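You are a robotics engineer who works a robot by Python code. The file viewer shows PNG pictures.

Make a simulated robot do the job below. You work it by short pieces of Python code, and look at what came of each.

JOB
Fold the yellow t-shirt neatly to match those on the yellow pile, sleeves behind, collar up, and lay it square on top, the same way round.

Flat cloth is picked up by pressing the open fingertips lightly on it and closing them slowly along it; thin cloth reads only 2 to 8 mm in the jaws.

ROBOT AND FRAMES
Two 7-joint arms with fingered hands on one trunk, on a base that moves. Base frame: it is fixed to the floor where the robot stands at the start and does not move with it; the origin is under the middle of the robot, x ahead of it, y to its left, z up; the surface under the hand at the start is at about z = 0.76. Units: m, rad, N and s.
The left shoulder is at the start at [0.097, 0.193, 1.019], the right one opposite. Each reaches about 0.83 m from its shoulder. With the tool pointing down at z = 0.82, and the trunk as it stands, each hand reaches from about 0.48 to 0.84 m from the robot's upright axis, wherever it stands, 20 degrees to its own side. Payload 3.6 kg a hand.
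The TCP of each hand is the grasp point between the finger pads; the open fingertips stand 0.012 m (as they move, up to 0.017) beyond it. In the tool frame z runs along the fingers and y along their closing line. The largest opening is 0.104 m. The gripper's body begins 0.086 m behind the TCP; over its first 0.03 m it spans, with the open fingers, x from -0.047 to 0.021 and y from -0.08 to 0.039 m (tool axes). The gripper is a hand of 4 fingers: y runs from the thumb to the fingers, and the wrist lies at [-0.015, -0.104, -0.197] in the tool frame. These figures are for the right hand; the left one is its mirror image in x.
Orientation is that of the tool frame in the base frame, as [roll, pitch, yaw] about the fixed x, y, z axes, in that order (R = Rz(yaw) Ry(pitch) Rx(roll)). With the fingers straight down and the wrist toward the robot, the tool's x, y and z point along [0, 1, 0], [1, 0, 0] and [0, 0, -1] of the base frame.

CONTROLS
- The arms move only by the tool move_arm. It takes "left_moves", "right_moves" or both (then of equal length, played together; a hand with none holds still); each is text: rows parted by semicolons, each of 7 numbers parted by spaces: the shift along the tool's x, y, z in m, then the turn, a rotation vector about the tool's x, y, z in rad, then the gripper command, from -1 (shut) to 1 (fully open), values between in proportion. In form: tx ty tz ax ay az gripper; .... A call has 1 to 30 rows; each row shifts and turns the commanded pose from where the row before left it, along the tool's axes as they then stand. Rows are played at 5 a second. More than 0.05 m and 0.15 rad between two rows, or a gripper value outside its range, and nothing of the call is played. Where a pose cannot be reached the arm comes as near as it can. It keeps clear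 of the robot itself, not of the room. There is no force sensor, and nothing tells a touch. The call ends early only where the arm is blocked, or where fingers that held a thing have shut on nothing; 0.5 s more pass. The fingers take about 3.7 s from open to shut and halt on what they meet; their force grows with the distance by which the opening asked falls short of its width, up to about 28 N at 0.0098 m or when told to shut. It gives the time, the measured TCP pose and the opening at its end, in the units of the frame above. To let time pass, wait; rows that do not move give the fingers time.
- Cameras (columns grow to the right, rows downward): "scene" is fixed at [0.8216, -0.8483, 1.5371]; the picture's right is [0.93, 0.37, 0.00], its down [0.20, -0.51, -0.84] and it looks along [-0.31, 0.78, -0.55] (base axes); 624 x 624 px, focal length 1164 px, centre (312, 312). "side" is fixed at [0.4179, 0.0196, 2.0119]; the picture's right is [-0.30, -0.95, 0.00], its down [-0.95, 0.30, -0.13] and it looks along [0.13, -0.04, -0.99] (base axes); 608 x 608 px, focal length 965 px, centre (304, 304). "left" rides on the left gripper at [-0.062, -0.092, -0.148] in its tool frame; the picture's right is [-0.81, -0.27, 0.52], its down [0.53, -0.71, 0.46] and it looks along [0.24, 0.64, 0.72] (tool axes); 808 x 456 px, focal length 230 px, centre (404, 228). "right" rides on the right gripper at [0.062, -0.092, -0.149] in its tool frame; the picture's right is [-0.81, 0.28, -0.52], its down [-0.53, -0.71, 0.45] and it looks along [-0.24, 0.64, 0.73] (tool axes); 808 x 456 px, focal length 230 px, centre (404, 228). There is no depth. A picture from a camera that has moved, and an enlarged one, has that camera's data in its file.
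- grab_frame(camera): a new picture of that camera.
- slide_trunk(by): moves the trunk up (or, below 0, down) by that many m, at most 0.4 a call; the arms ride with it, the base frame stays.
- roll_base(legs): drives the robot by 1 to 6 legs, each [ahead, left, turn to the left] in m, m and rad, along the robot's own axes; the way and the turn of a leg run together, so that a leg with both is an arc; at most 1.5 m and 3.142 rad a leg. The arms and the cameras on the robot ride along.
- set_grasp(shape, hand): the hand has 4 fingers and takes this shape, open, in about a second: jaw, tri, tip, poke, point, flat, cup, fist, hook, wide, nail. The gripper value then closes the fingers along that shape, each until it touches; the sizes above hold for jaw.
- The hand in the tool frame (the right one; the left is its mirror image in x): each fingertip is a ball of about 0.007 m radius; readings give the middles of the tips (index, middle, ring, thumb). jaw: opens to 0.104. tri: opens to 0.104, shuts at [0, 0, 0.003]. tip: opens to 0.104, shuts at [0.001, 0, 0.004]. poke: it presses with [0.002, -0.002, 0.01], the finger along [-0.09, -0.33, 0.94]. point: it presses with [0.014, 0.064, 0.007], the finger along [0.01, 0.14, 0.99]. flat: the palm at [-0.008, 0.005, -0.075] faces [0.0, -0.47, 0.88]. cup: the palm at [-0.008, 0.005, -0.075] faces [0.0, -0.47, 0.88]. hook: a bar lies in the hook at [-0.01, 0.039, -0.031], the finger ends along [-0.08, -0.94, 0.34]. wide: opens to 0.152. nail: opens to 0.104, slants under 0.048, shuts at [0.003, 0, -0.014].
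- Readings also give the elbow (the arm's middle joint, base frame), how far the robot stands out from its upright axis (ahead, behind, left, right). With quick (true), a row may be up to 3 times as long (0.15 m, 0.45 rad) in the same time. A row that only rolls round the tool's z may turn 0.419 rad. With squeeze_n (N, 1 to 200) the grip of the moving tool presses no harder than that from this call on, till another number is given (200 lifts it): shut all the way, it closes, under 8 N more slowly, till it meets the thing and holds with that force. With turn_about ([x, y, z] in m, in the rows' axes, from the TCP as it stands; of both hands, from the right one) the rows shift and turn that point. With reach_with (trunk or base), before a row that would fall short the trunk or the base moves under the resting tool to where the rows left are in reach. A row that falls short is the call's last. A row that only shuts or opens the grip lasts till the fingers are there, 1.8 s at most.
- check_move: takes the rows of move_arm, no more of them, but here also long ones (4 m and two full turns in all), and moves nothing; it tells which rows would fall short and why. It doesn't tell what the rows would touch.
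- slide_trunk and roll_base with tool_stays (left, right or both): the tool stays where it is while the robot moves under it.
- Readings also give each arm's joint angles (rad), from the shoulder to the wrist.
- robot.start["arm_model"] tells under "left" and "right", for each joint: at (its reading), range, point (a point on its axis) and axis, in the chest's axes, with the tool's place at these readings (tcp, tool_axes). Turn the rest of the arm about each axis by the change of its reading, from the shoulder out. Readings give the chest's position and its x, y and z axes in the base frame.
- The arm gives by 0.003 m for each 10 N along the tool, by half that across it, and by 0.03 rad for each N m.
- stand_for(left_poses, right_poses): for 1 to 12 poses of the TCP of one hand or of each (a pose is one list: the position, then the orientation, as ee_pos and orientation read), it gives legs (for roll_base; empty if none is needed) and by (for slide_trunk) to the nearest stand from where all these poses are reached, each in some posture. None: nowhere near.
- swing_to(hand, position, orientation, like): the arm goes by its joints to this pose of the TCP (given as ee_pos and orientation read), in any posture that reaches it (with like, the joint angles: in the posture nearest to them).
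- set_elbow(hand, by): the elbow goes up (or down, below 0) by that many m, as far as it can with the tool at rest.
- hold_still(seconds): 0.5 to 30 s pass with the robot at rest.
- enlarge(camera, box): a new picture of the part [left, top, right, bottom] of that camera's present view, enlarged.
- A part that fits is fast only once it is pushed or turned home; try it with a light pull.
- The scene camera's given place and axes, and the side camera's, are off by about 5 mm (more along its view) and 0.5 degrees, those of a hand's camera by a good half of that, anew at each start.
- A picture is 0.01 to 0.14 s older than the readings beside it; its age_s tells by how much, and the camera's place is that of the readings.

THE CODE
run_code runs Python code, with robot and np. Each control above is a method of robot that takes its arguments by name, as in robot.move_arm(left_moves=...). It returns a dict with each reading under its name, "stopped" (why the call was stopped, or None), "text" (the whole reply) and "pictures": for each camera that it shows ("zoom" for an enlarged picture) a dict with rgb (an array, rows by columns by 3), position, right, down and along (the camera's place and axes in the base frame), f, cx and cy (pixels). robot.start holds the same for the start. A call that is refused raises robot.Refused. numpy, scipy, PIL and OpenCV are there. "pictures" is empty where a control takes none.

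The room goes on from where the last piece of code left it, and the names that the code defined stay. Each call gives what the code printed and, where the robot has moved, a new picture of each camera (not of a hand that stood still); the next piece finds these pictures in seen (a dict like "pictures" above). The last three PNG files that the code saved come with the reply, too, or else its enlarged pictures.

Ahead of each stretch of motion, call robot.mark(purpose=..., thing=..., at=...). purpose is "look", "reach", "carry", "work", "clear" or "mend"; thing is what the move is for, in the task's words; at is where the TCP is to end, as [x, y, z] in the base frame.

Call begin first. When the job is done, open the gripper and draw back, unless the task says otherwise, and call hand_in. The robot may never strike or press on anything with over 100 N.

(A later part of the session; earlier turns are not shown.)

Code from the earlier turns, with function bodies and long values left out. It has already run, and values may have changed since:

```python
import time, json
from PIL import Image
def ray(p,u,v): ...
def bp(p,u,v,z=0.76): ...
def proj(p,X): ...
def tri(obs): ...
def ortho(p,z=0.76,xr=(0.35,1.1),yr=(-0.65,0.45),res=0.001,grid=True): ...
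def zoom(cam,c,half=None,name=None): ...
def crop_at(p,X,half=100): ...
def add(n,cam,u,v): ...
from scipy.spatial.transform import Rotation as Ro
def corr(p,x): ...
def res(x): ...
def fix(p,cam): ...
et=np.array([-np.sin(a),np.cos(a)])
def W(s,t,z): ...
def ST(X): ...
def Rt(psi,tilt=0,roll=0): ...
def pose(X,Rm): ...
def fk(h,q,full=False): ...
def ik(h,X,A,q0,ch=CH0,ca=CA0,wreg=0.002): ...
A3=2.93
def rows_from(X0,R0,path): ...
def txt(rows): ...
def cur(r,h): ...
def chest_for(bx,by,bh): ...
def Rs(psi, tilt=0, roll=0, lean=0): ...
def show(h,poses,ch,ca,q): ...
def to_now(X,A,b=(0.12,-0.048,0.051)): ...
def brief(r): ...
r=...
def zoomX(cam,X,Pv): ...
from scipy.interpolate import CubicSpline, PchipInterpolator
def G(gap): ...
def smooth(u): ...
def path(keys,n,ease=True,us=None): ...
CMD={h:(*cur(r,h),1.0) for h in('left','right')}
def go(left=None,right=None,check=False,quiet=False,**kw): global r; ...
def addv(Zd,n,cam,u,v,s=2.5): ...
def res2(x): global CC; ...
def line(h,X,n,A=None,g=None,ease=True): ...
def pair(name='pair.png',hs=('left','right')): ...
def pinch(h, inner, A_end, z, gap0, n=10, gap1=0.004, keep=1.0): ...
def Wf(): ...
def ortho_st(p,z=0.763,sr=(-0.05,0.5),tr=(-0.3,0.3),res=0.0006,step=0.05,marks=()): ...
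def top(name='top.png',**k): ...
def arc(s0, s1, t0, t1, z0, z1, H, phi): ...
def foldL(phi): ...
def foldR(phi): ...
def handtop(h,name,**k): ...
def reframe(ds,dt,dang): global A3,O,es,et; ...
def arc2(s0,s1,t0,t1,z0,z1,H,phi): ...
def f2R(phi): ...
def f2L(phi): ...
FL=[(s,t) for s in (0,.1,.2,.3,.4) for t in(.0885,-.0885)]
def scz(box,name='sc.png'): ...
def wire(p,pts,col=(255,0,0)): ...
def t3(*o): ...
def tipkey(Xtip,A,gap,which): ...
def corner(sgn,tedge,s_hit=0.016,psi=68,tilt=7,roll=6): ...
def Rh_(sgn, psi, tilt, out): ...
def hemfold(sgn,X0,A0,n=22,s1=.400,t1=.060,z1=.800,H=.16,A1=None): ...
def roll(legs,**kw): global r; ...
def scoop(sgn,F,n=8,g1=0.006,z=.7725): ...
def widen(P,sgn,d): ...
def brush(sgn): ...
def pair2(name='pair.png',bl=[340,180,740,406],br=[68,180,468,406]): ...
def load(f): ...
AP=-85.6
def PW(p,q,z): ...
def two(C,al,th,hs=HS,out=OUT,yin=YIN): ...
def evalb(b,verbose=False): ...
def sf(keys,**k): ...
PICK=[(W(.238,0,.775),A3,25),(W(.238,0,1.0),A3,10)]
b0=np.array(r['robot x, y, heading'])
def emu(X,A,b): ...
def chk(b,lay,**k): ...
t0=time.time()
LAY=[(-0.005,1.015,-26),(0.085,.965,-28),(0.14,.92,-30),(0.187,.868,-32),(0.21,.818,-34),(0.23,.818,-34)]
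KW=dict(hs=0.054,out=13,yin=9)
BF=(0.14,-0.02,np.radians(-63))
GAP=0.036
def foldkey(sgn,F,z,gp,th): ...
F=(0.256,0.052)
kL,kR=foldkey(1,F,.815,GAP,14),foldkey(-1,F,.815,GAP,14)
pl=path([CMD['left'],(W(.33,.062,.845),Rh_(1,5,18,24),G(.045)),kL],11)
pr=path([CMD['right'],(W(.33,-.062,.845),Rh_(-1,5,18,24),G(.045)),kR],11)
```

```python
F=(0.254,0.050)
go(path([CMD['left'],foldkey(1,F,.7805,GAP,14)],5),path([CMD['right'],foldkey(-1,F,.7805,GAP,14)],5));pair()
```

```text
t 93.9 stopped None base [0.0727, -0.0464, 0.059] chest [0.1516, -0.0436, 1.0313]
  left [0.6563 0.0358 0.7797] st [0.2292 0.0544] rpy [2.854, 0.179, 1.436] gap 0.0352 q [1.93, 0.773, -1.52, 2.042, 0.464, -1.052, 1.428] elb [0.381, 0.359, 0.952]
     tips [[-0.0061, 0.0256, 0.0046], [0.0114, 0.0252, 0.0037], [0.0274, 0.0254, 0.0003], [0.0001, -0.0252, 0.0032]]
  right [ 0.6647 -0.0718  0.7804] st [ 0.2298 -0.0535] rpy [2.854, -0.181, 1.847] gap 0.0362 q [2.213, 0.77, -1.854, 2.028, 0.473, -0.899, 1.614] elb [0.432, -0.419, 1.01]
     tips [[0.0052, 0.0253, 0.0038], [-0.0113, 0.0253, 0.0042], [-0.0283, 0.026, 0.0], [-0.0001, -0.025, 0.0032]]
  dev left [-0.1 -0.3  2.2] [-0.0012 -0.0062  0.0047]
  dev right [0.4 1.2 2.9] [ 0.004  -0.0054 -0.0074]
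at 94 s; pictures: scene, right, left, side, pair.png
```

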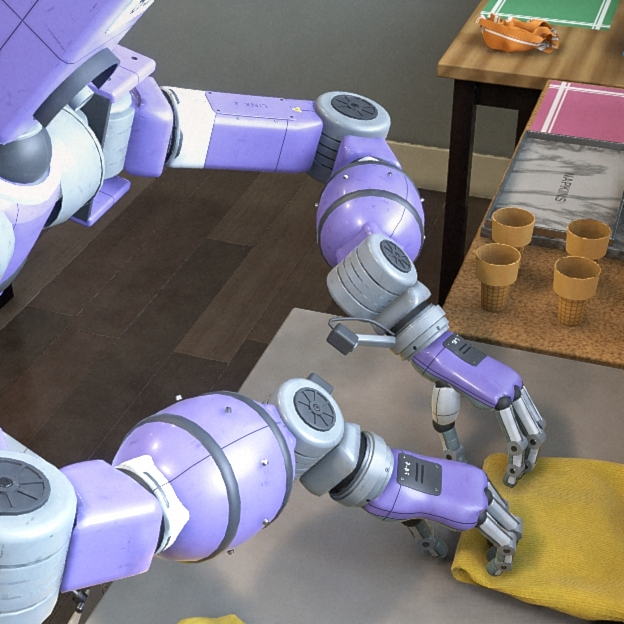

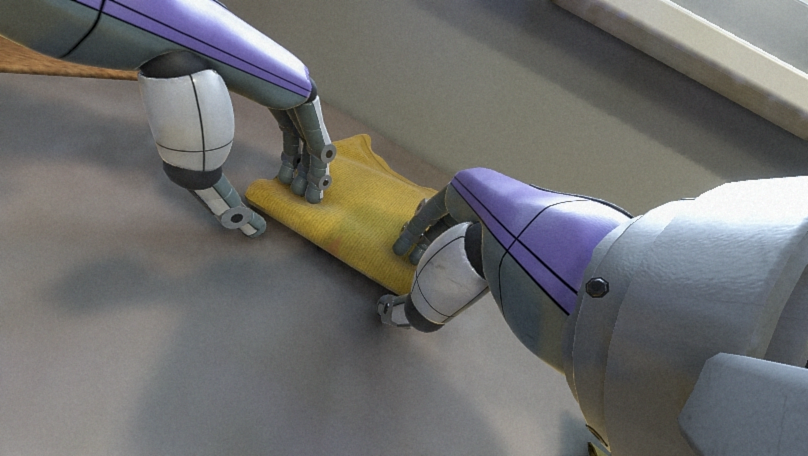

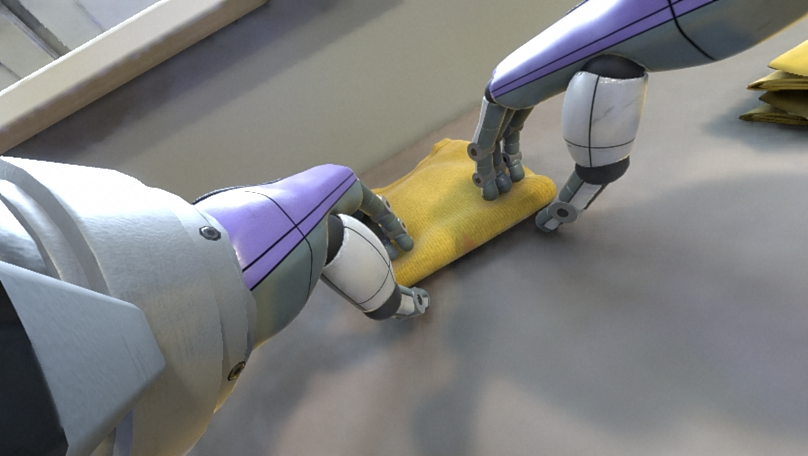

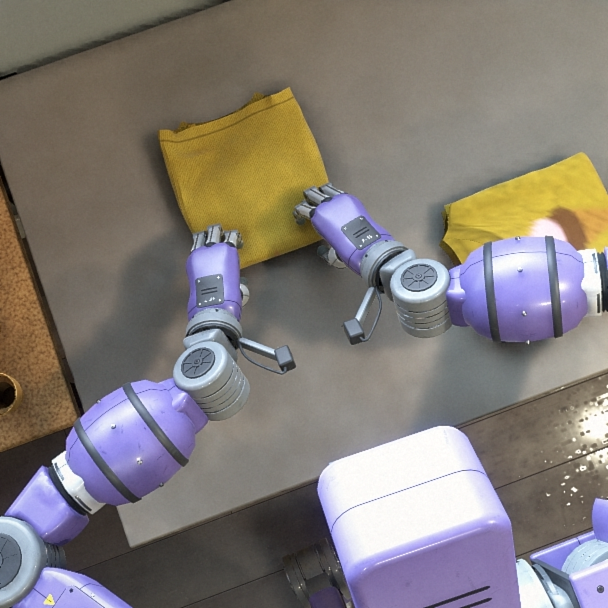

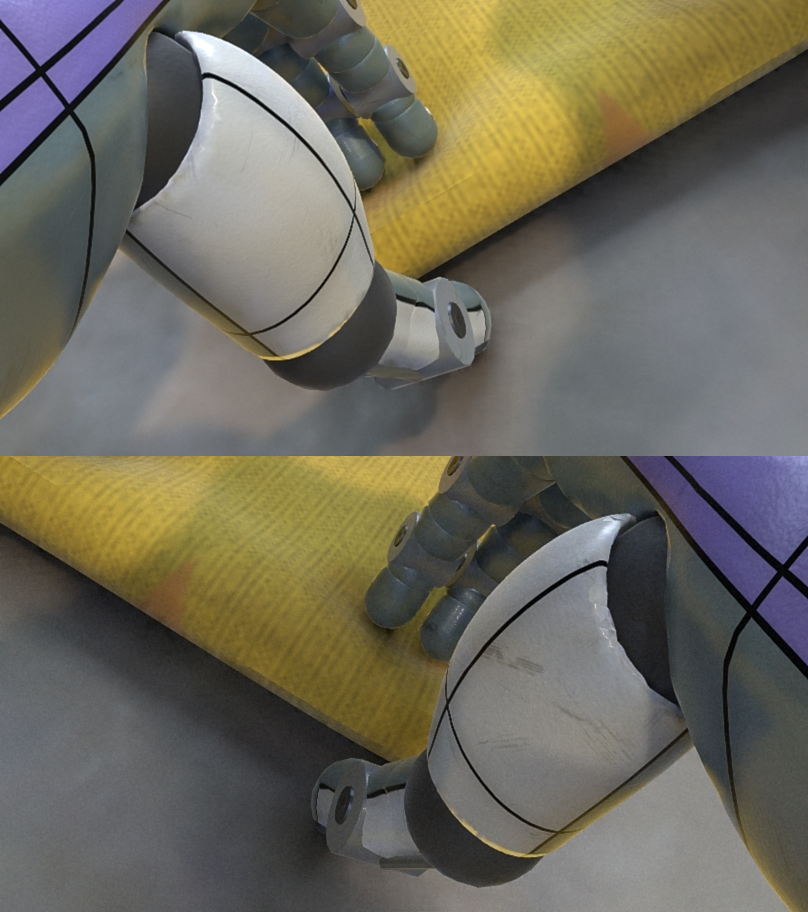

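```python
def scoop2(sgn,n=8):
    out=[]
    for i in range(1,n+1):
        gp=GAP+(0.011-GAP)*i/n;th=min(29,np.degrees(np.arcsin(0.0135/(gp+.014))))
        out.append(foldkey(sgn,F,.7815,gp,th))
    out.append((out[-1][0],out[-1][1],-1.0));return out
robot.mark(purpose='work',thing='folded yellow t-shirt, grip its fold edge',at=[float(v) for v in scoop2(-1)[-1][0]])
go(scoop2(1),scoop2(-1),squeeze_n=18);pair();scz([404,424,624,624]);top(marks=FL+[(.222,0),(.428,0)],sr=(0.15,0.5),tr=(-.2,.2),res=0.0005,z=.775)
```

```text
t 96.5 stopped None base [0.0727, -0.0463, 0.059] chest [0.1522, -0.0435, 1.0312]
  left [0.6684 0.035  0.7792] st [0.2412 0.0527] rpy [2.602, 0.117, 1.396] gap 0.0122 q [1.792, 0.777, -1.511, 2.077, 0.03, -1.045, 1.539] elb [0.369, 0.359, 0.921]
     tips [[-0.0059, 0.0135, 0.0035], [0.011, 0.0131, 0.0037], [0.0279, 0.0091, 0.0003], [-0.0018, -0.0039, 0.0004]]
  right [ 0.6771 -0.0689  0.7786] st [ 0.2424 -0.0515] rpy [2.601, -0.123, 1.889] gap 0.0118 q [2.058, 0.784, -1.824, 2.061, 0.007, -0.965, 1.768] elb [0.426, -0.422, 0.974]
     tips [[0.0051, 0.0138, 0.0037], [-0.0109, 0.0129, 0.0044], [-0.0282, 0.0102, 0.0012], [0.0019, -0.0045, -0.0004]]
  dev left [-0.3 -0.1  0.7] [ 0.0016 -0.0009  0.002 ]
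  dev right [0.8 1.3 0.1] [ 0.0045 -0.0002 -0.0029]
at 96 s; pictures: scene, right, left, side, pair.png, sc.png, top.png
```

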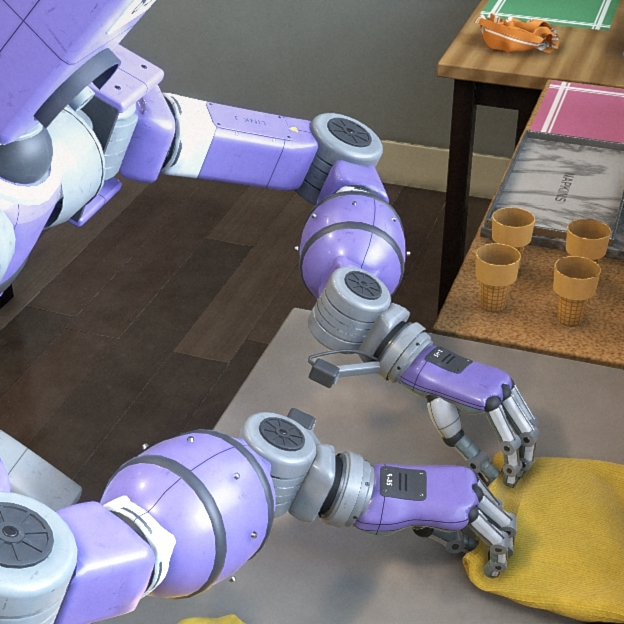

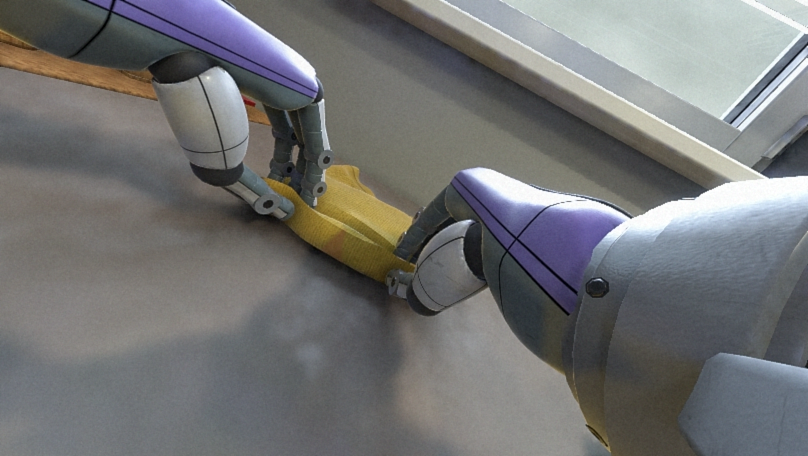

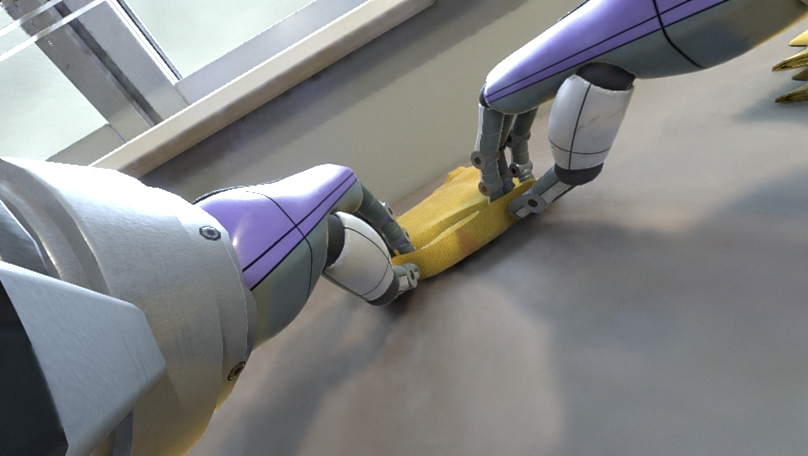

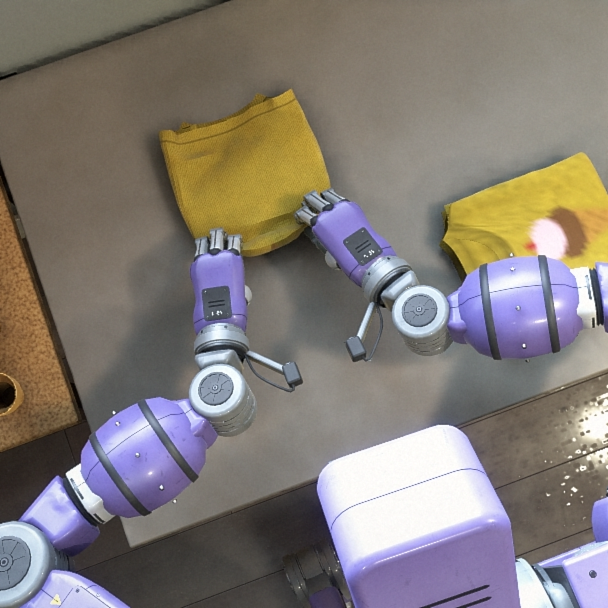

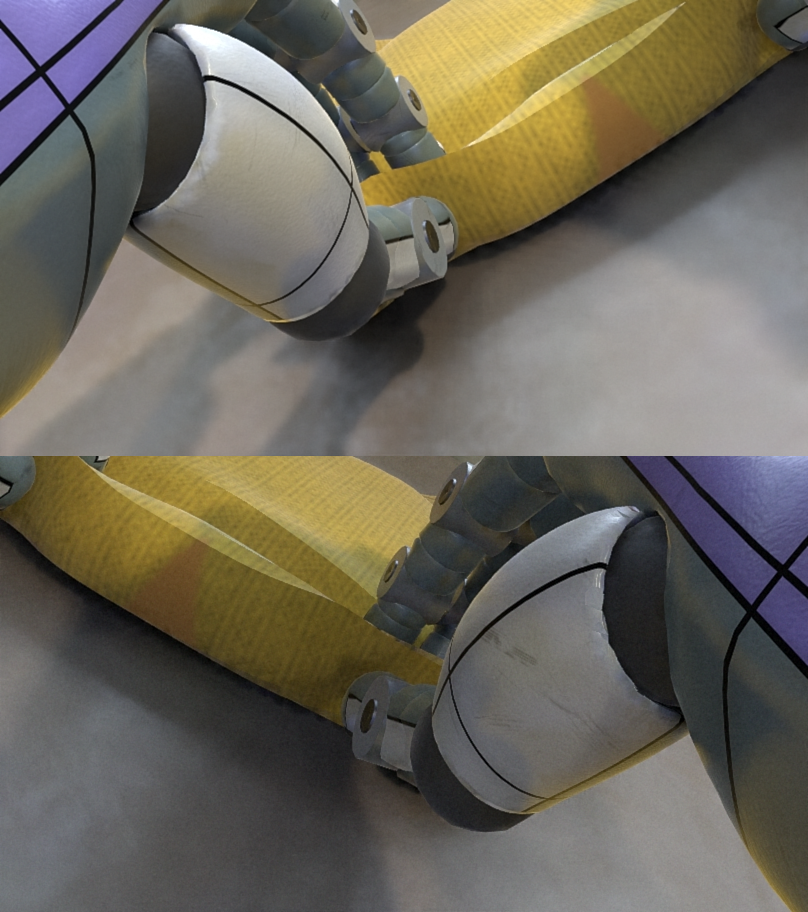

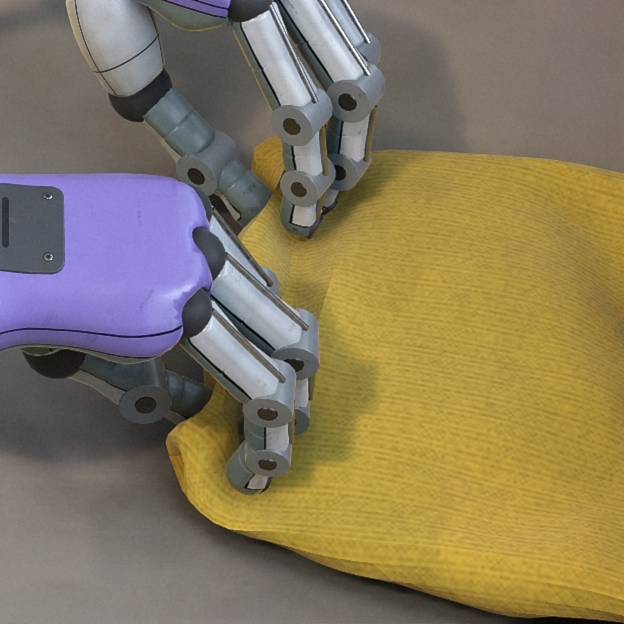

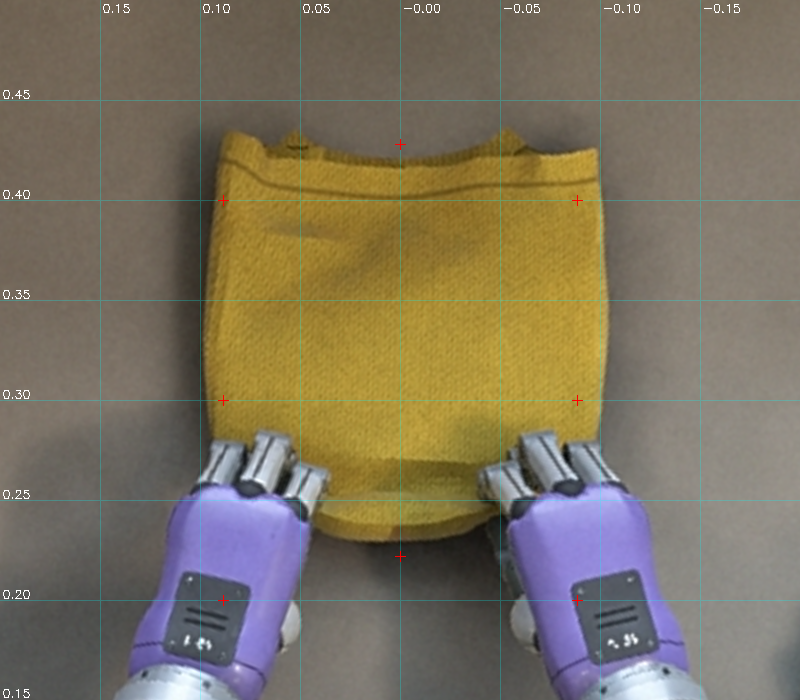

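```python
b0=np.array(r['robot x, y, heading'])
C0=(CMD['left'][0]+CMD['right'][0])/2;print(C0,np.linalg.norm(CMD['left'][0]-CMD['right'][0])/2)
KW=dict(hs=0.0535,out=13,yin=9)
def chk2(seq):
    P={h:[] for h in CMD}
    for C,al,th,b in seq:
        o=two(C,al,th,**KW)
        for h in P: P[h].append((*emu(*o[h],b),-1))
    t=robot.check_move(left_moves=txt(rows_from(*CMD['left'][:2],P['left'])),right_moves=txt(rows_from(*CMD['right'][:2],P['right'])))['text']
    return ' | '.join(l[:135] for l in t.split('\n') if 'fingertips' not in l and 'clock' not in l)[:290]
for Cm,al in [([0.60,-0.17,1.02],-50),([0.58,-0.20,1.02],-55),([0.56,-0.20,1.02],-60),([0.57,-0.21,1.02],-45)]:
    seq=[(C0+[0,0,.12],A3,15,b0),(C0+[-.01,-.01,.23],A3,-5,b0),(Cm,al,-24,b0)]+[(Cm,al,-24,b0+(np.array(BF)-b0)*u) for u in(.25,.5,.75,1)]+[(PW(p,0,z),AP,th,BF) for p,z,th in LAY]
    print(Cm,al,chk2(seq))
```

```text
[ 0.6725 -0.0175  0.7785] 0.05280511746532413
[0.6, -0.17, 1.02] -50 left hand would fall short: row 3 (row 3: the arm is stretched; short by 0.008 m and 0.052 rad; another posture of the arm reaches the 
[0.58, -0.2, 1.02] -55 left hand would fall short: row 3 (row 3: the arm is stretched; short by 0.017 m and 0.087 rad; another posture of the arm reaches the  | right hand would fall short: row 8 (row 8: the arm would meet the robot's body; short by 0.009 m and 0.14 rad; another posture of the a
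[0.56, -0.2, 1.02] -60 left hand would fall short: row 3 (row 3: the arm would meet the robot's body; short by 0.01 m and 0.052 rad; another posture of the ar
[0.57, -0.21, 1.02] -45 every row is in reach
at 96 s; pictures: scene, side
```

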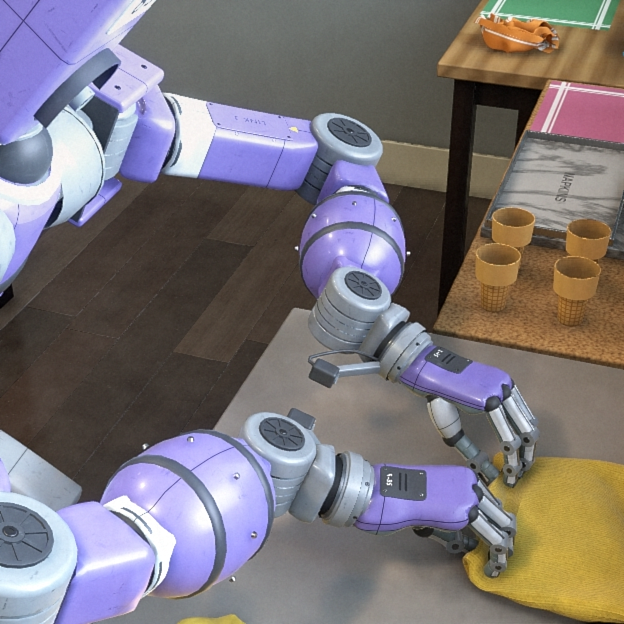

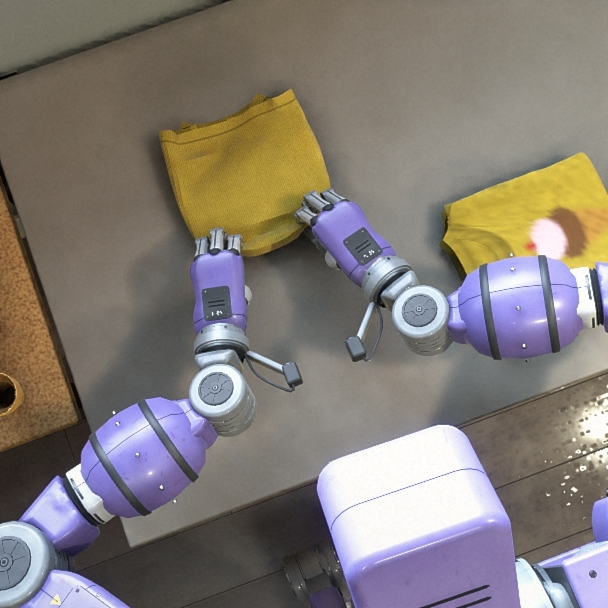

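```python
def twopath(keys,n,us=None,ease=True,g=-1.0):
    us=np.linspace(0,1,len(keys)) if us is None else np.array(us,float)
    sp=PchipInterpolator(us,np.array([[*k[0],k[1],k[2]] for k in keys]));P={'left':[],'right':[]}
    for i in range(1,n+1):
        u=i/n;u=min(1,0.6*smooth(u)+0.4*u) if ease else u;v=sp(u);o=two(v[:3],v[3],v[4],**KW)
        for h in P: P[h].append((*o[h],g))
    return P['left'],P['right']
C1=C0+[0.005,0,.245]
pl,pr=twopath([(C0,A3,29),(C0+[.012,0,.12],A3,16),(C1,A3,0)],15)
go(pl,pr,check=True)
robot.mark(purpose='carry',thing='folded yellow t-shirt, to the yellow pile',at=[float(v) for v in two(PW(.21,0,.818),AP,-34,**KW)['right'][0]])
go(pl,pr)
```

```text
every row is in reach
t 100.1 stopped None base [0.0727, -0.0463, 0.059] chest [0.1527, -0.0435, 1.0306]
  left [0.6738 0.0355 1.0242] st [0.2466 0.0528] rpy [3.108, 0.223, 1.483] gap 0.008 q [2.44, 0.597, -1.265, 1.628, 1.361, -1.417, 0.986] elb [0.415, 0.316, 1.088]
     tips [[-0.0054, 0.0116, 0.0042], [0.0118, 0.0111, 0.005], [0.0273, 0.0056, -0.0005], [-0.0012, -0.0061, 0.0018]]
  right [ 0.6815 -0.0696  1.0232] st [ 0.2467 -0.0526] rpy [3.102, -0.227, 1.803] gap 0.0077 q [2.669, 0.637, -1.599, 1.62, 1.557, -1.187, 0.956] elb [0.429, -0.384, 1.135]
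     tips [[0.0048, 0.0118, 0.0041], [-0.0114, 0.0109, 0.0038], [-0.0273, 0.0054, 0.0004], [0.0008, -0.0059, 0.0012]]
  dev left [ 0.1 -0.3  0.7] [0.0013 0.0023 0.0007]
  dev right [ 0.1  1.3 -0.3] [ 0.0037 -0.0026 -0.0018]
at 100 s; pictures: scene, right, left, side
```

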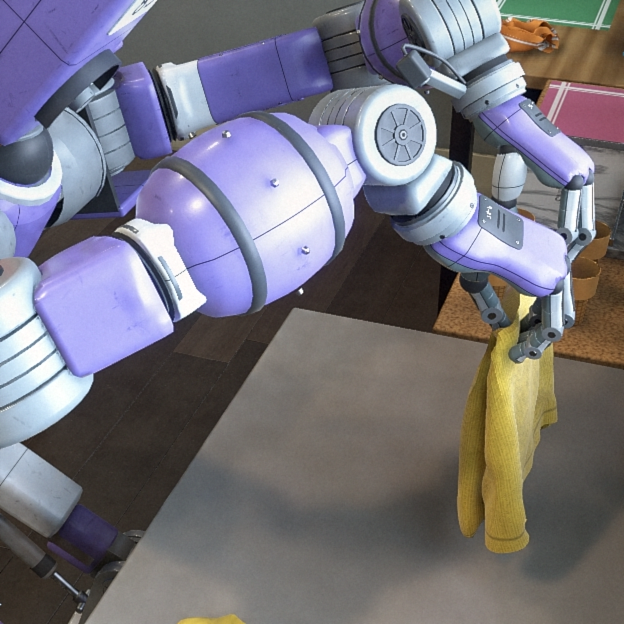

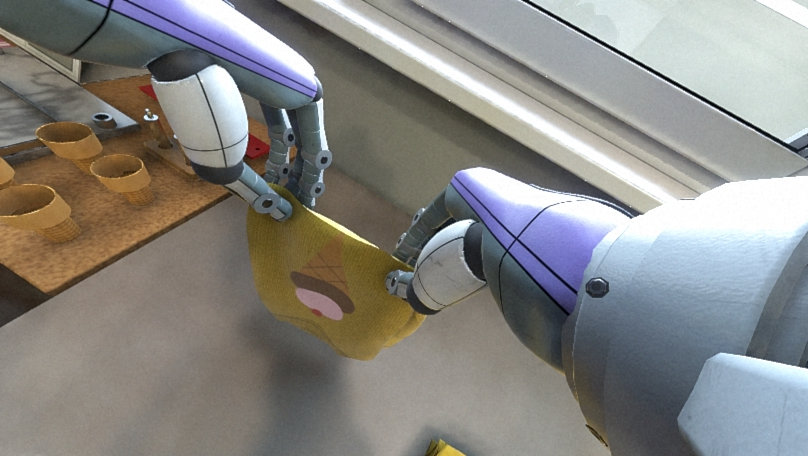

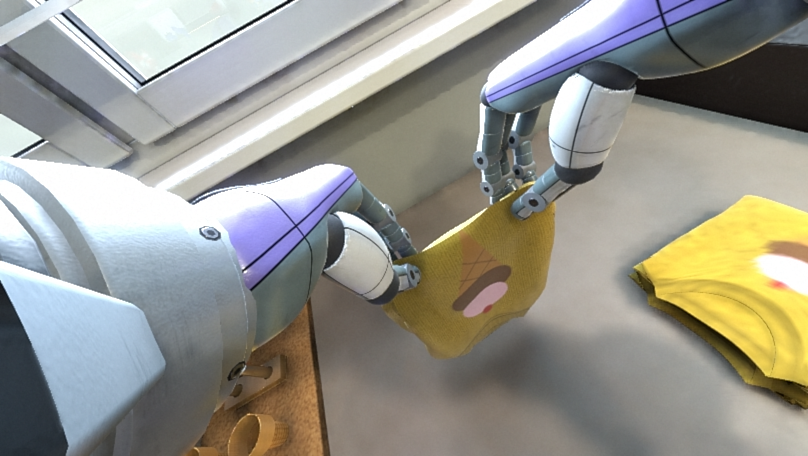

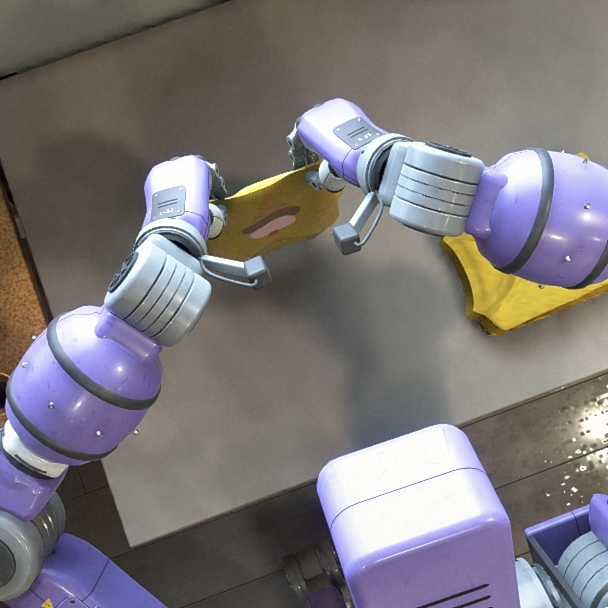

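```python
zl=fix(robot.enlarge(camera='left',box=[370,260,570,373])['pictures']['zoom'],'left')
zr=fix(robot.enlarge(camera='right',box=[235,260,435,373])['pictures']['zoom'],'right')
zs=fix(robot.enlarge(camera='scene',box=[400,360,600,560])['pictures']['zoom'],'scene')
```

```text
at 101 s; pictures: 328_zoom.png, 329_zoom.png, 330_zoom.png
```

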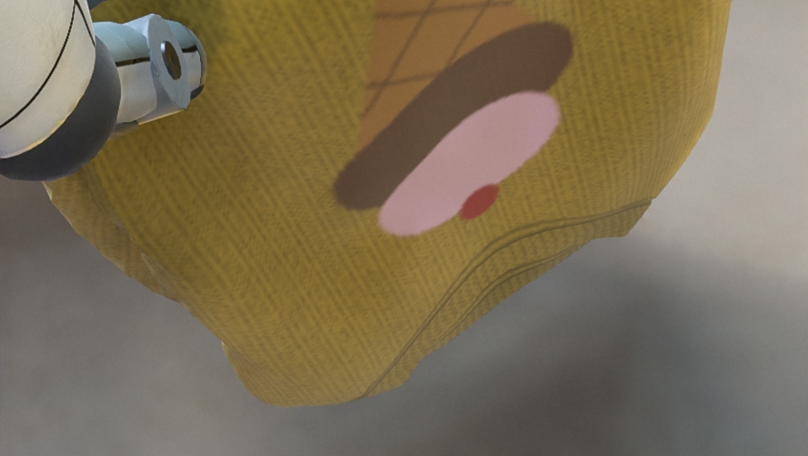

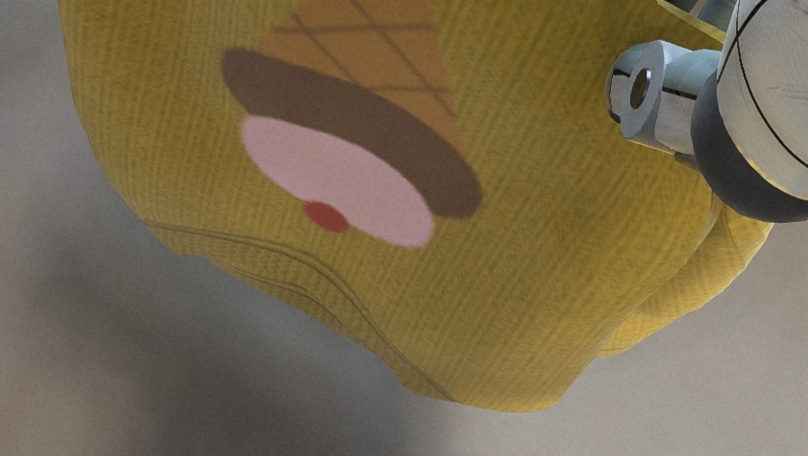

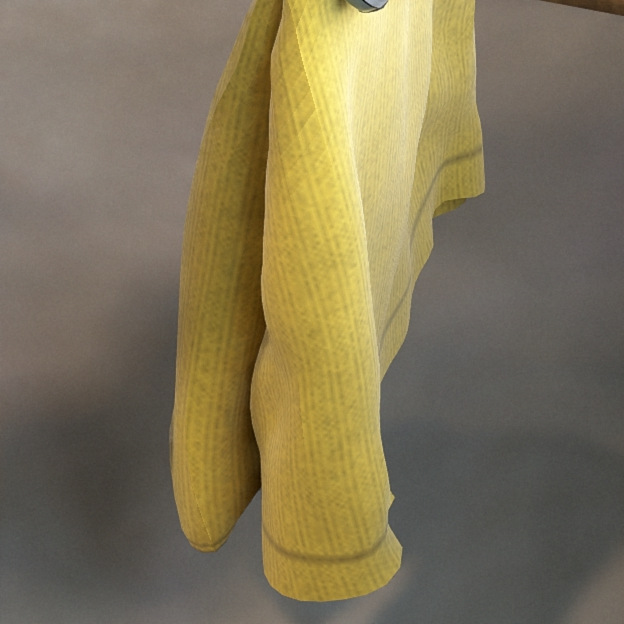

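```python
for nm,a,b in [('cherry',(480,202),(326,216)),('collar L',(402,385),(178,254)),('collar R',(628,236),(406,391)),('neck seam L',(362,398),(143,220)),('neck seam R',(653,200),(455,402))]:
    print(nm,end=' ');t3((zl,*a),(zr,*b))
def hit_t(p,u,v,t):
    o,d=ray(p,u,v);e=np.array([*et,0]);k=(t-ST(o)[1])/(d@e);X=o+k*d;return np.round([*ST(X),X[2]],3)
print('hem R',[hit_t(zs,330,602,t) for t in(-.085,-.1)],'shoulder R',[hit_t(zs,205,550,t) for t in(-.07,-.085)],'hem L',[hit_t(zs,483,195,t) for t in(.08,.095)])
```

```text
cherry [0.222  0.0007] 0.9062 [array([-0.3, -0.4]), array([-0.3,  0.6])]
collar L [0.2114 0.046 ] 0.8191 [array([-0.7, -1. ]), array([-0.7,  1.2])]
collar R [ 0.2102 -0.0421] 0.8341 [array([-0.3, -0.3]), array([-0.2,  0.5])]
neck seam L [0.2123 0.0592] 0.8306 [array([-0.9, -1.3]), array([-0.9,  1.4])]
neck seam R [ 0.2158 -0.0575] 0.8297 [array([0.3, 0.3]), array([ 0.2, -0.3])]
hem R [array([ 0.268, -0.085,  0.811]), array([ 0.269, -0.1  ,  0.825])] shoulder R [array([ 0.23 , -0.07 ,  0.806]), array([ 0.232, -0.085,  0.82 ])] hem L [array([0.285, 0.08 , 0.835]), array([0.284, 0.095, 0.823])]
at 101 s; pictures: none, as the robot has not moved
```

```python
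LAY=[(-0.03,1.025,-28),(-0.025,.992,-28),(0.03,.98,-28),(0.085,.958,-29),(0.14,.915,-30),(0.185,.865,-32),(0.207,.818,-34),(0.225,.818,-34)]
for BFc in[(0.14,-0.02,-63),(0.14,0.0,-64),(0.14,0.015,-66),(0.13,0.01,-66)]:
  BFc=np.array([BFc[0],BFc[1],np.radians(BFc[2])])
  for Cm,al,th in [([0.57,-0.19,1.03],-42,-22)]:
    seq=[(Cm,al,th,b0)]+[(Cm,al,th,b0+(BFc-b0)*u) for u in(.25,.5,.75,1)]+[(PW(p,0,z),AP,t_,BFc) for p,z,t_ in LAY]
    print(BFc,Cm,al,chk2(seq))
```

```text
[ 0.14   -0.02   -1.0996] [0.57, -0.19, 1.03] -42 every row is in reach
[ 0.14   0.    -1.117] [0.57, -0.19, 1.03] -42 every row is in reach
[ 0.14    0.015  -1.1519] [0.57, -0.19, 1.03] -42 every row is in reach
[ 0.13    0.01   -1.1519] [0.57, -0.19, 1.03] -42 every row is in reach
at 101 s; pictures: scene, side
```

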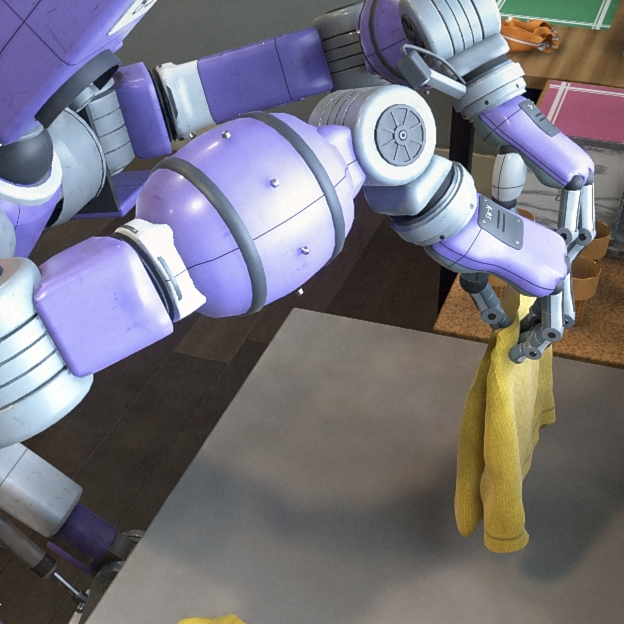

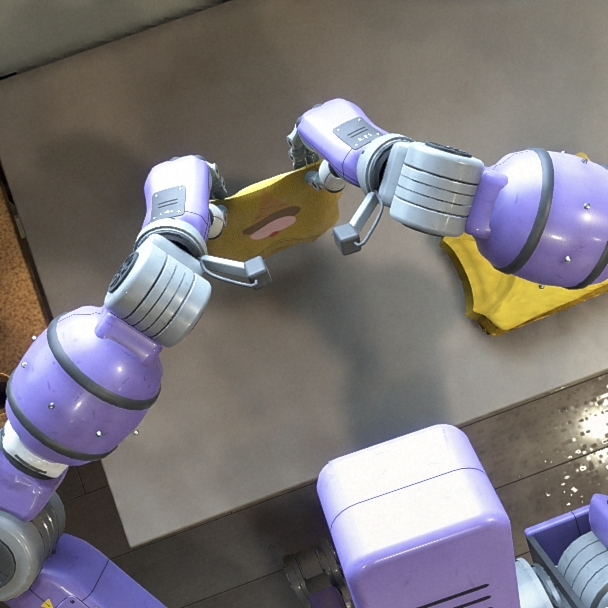

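```python
BF=np.array([0.14,0.0,np.radians(-64)]);Cm=np.array([0.57,-0.19,1.03])
pl,pr=twopath([(C1,A3,0),(Cm,-42,-22)],14)
go(pl,pr,quiet=True)
if r['stopped'] is None:
    b=np.array(r['robot x, y, heading']);dth=BF[2]-b[2]
    d=Ro.from_euler('z',-b[2]-dth/2).apply([*(BF-b)[:2],0])[:2]/(2*np.sin(dth/2)/dth);print(d,dth)
    r=robot.roll_base(legs=[[float(d[0]),float(d[1]),float(dth)]],tool_stays='both');brief(r);print(r['text'][:300])
    for h in CMD: print('  dev',h,np.round((cur(r,h)[0]-CMD[h][0])*1000,1),np.round(Ro.from_matrix(cur(r,h)[1]@CMD[h][1].T).as_rotvec(),4))
```

```text
dev left [-0.1 -0.1 -0.7] [0.0035 0.0009 0.0045]
  dev right [-0.4  1.2 -1.9] [-0.0045 -0.006  -0.002 ]
[0.0368 0.0785] -1.1760107212763709
t 113.9 stopped None base [0.1394, 0.0015, -1.054] chest [0.179, -0.0681, 1.0308]
  left [ 0.6148 -0.1145  1.0296] st [ 0.177  -0.0925] rpy [-2.785, 0.267, 0.84] gap 0.0054 q [2.555, 1.623, -1.068, 2.032, 1.944, -1.927, 0.904] elb [0.628, 0.164, 1.035]
     tips [[-0.0064, 0.0124, 0.0042], [0.0116, 0.0093, 0.0024], [0.0287, 0.0052, 0.0013], [-0.0041, -0.0058, 0.0017]]
  right [ 0.5479 -0.1967  1.0287] st [ 0.1043 -0.1697] rpy [-2.784, -0.271, 0.962] gap 0.0074 q [2.644, -0.222, -1.293, 1.281, 1.773, -1.487, 1.19] elb [0.235, -0.363, 1.15]
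     tips [[0.0048, 0.0118, 0.0041], [-0.0114, 0.0109, 0.0038], [-0.0282, 0.0058, 0.0011], [-0.0008, -0.0062, 0.0016]]
clock: 113.9
left_ee_pos: [0.6148, -0.1145, 1.0296]
left_orientation: [-2.785, 0.267, 0.84]
left_finger_gap: 0.0054
left_shape: jaw
left_fingertips: [[-0.0064, 0.0124, 0.0042], [0.0116, 0.0093, 0.0024], [0.0287, 0.0052, 0.0013], [-0.0041, -0.0058, 0.0017]]
left_joint angles: [2.555, 1.623, -1.068, 2
  dev left [ 9.  35.7 -0.4] [ 0.     -0.0011  0.0666]
  dev right [13.7 33.1 -1.3] [ 0.0027 -0.0018  0.0602]
at 114 s; pictures: scene, right, left, side
```

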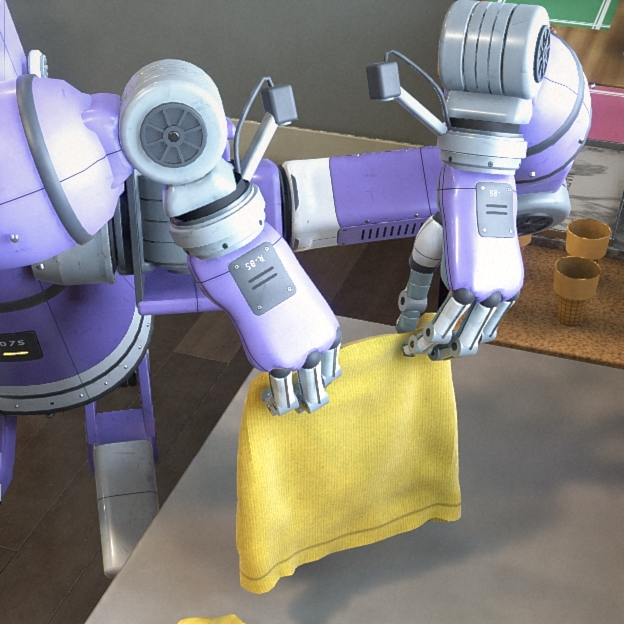

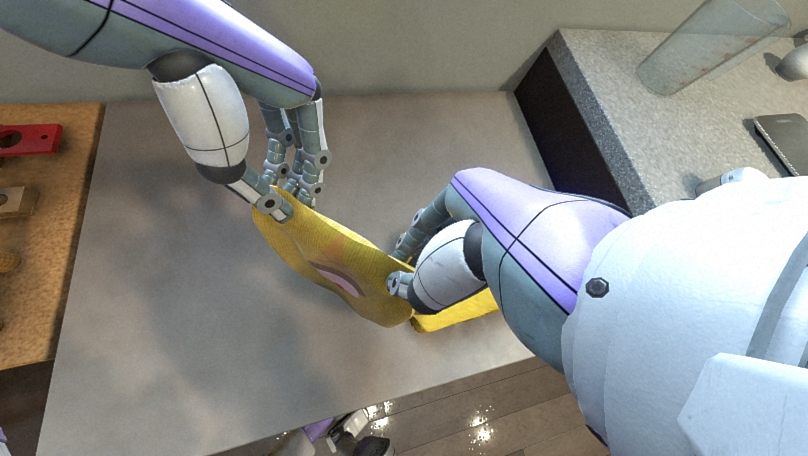

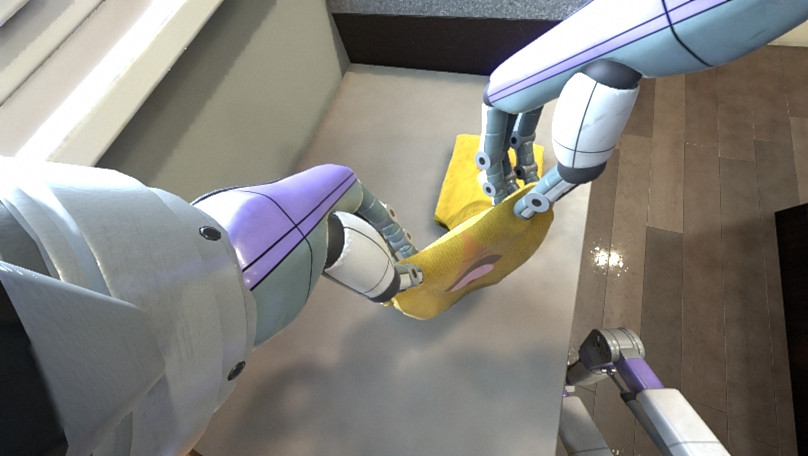

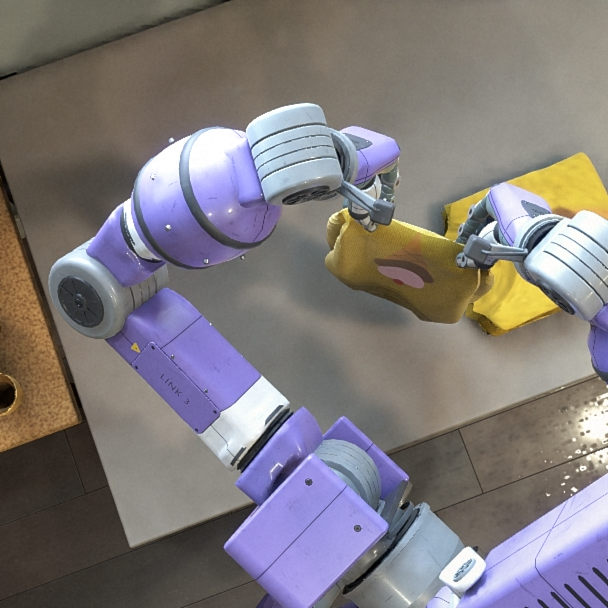

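```python
for h in CMD: CMD[h]=(*cur(r,h),-1.0)
def tips(h,rr=None):
    rr=rr or r;X,A=cur(rr,h);return [X+A@np.array(t) for t in rr[h+'_fingertips']]
zs=fix(robot.enlarge(camera='scene',box=[230,250,510,530])['pictures']['zoom'],'scene')
Image.fromarray(wire(zs,tips('left')+tips('right'))).save('sc.png')
lf=fix(seen['left'],'left');sdn=fix(seen['side'],'side')
pts=[np.array([.663,-.44,.793]),np.array([.648,-.245,.785]),np.array([.3486,.2691,.758]),np.array([.3726,-.2888,.758]),np.array([0.49,-0.455,.793])]
Image.fromarray(np.vstack([wire(lf,pts),wire(fix(seen['right'],'right'),pts)])).save('m.png')
pair()
```

```text
at 115 s; pictures: sc.png, m.png, pair.png
```

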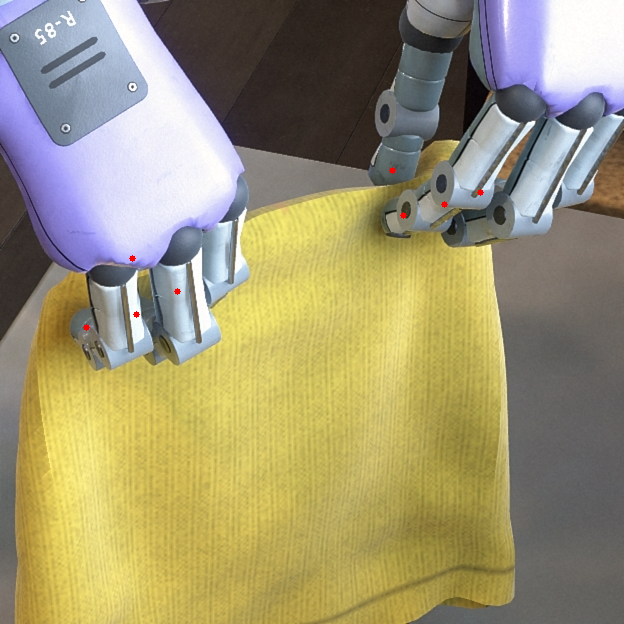

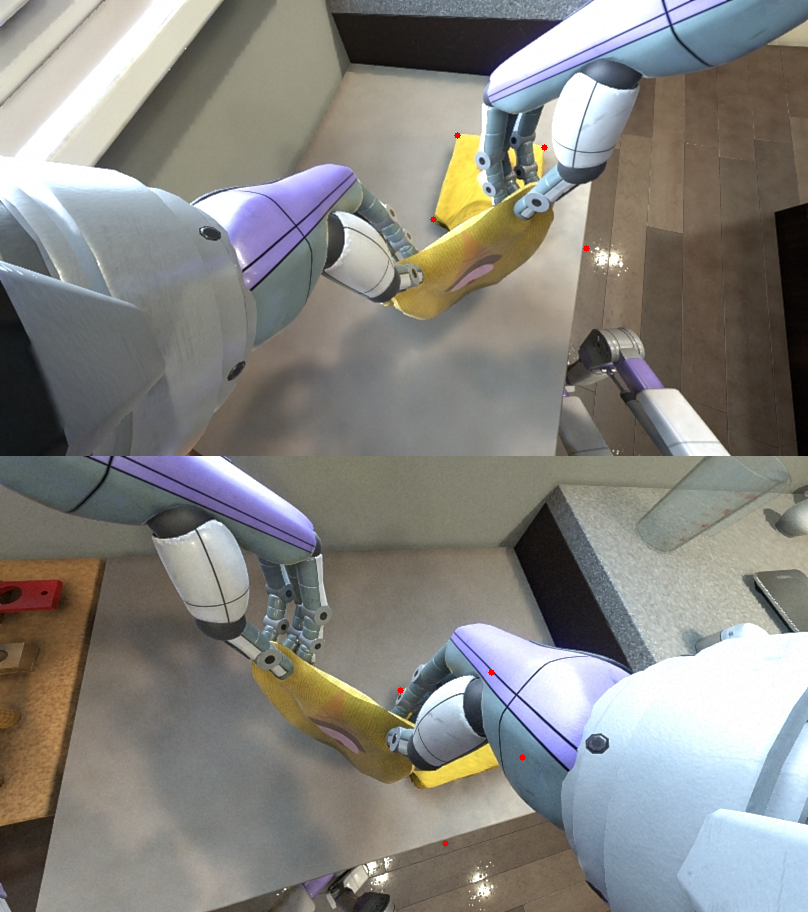

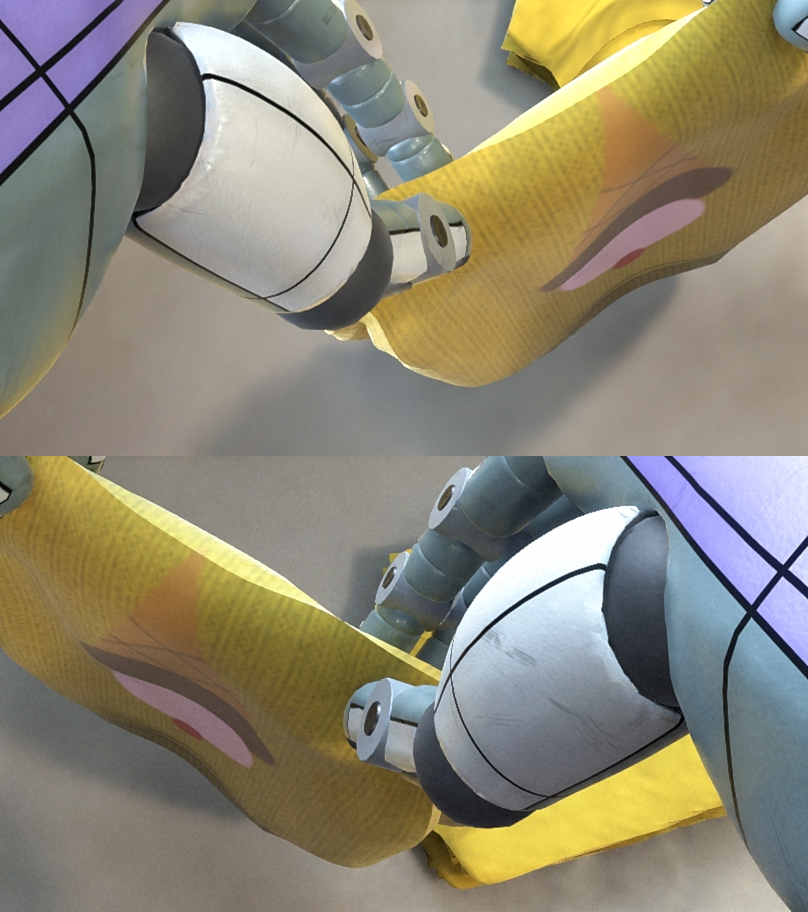

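```python
b0=np.array(r['robot x, y, heading'])
Cn=(CMD['left'][0]+CMD['right'][0])/2;dv=CMD['left'][0]-CMD['right'][0];aln=np.degrees(np.arctan2(dv[1],dv[0]))-90;print(Cn,aln)
pl,pr=twopath([(Cn,aln,-22),(PW(-.04,0.004,1.024),-72,-27),(PW(-.028,0,.995),AP,-28)],13,us=[0,.62,1])
pl2,pr2=twopath([(PW(p,0,z),AP,t_) for p,z,t_ in [(-.028,.995,-28)]+LAY[2:]],14)
t=robot.check_move(left_moves=txt(rows_from(*CMD['left'][:2],pl+pl2)),right_moves=txt(rows_from(*CMD['right'][:2],pr+pr2)))['text'];print(t[:500])
if t.startswith('every'):
    go(pl,pr)
    zs=fix(robot.enlarge(camera='scene',box=[130,404,430,624])['pictures']['zoom'],'scene');Image.fromarray(zs['rgb']).save('sc.png');pair2(bl=[340,150,640,320],br=[200,200,500,370])
```

```text
[ 0.5814 -0.1556  1.0292] -39.14106122033692
every row is in reach
left fingertips at the last pose, as now bent (base frame): [[0.617, -0.462, 0.811], [0.635, -0.459, 0.808], [0.652, -0.455, 0.807], [0.622, -0.447, 0.821]]
right fingertips at the last pose, as now bent (base frame): [[0.528, -0.469, 0.81], [0.512, -0.469, 0.806], [0.494, -0.468, 0.807], [0.519, -0.456, 0.821]]
t 117.9 stopped None base [0.1394, 0.0014, -1.054] chest [0.1792, -0.0683, 1.0298]
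  left [ 0.6072 -0.2007  0.9947] st [ 0.1632 -0.178 ] rpy [-2.68, 0.272, 0.044] gap 0.0054 q [2.389, 1.253, -1.161, 1.754, 2.012, -1.899, 0.229] elb [0.664, 0.052, 1.05]
     tips [[-0.0064, 0.0124, 0.0042], [0.0116, 0.0093, 0.0024], [0.0287, 0.0052, 0.0013], [-0.0047, -0.0063, 0.0018]]
  right [ 0.5004 -0.2086  0.9949] st [ 0.0561 -0.1782] rpy [-2.675, -0.271, 0.112] gap 0.0074 q [2.74, -0.07, -1.421, 1.655, 1.798, -1.506, 2.208] elb [0.194, -0.384, 1.176]
     tips [[0.0048, 0.0118, 0.0041], [-0.011, 0.0116, 0.0035], [-0.0279, 0.007, 0.0016], [-0.0017, -0.0066, 0.0014]]
  dev left [ 0.  -0.2 -0.3] [-0.0041 -0.0012  0.0035]
  dev right [-0.1  0.1 -0.1] [0.0004 0.0021 0.0003]
at 118 s; pictures: scene, right, left, side, sc.png, pair.png
```

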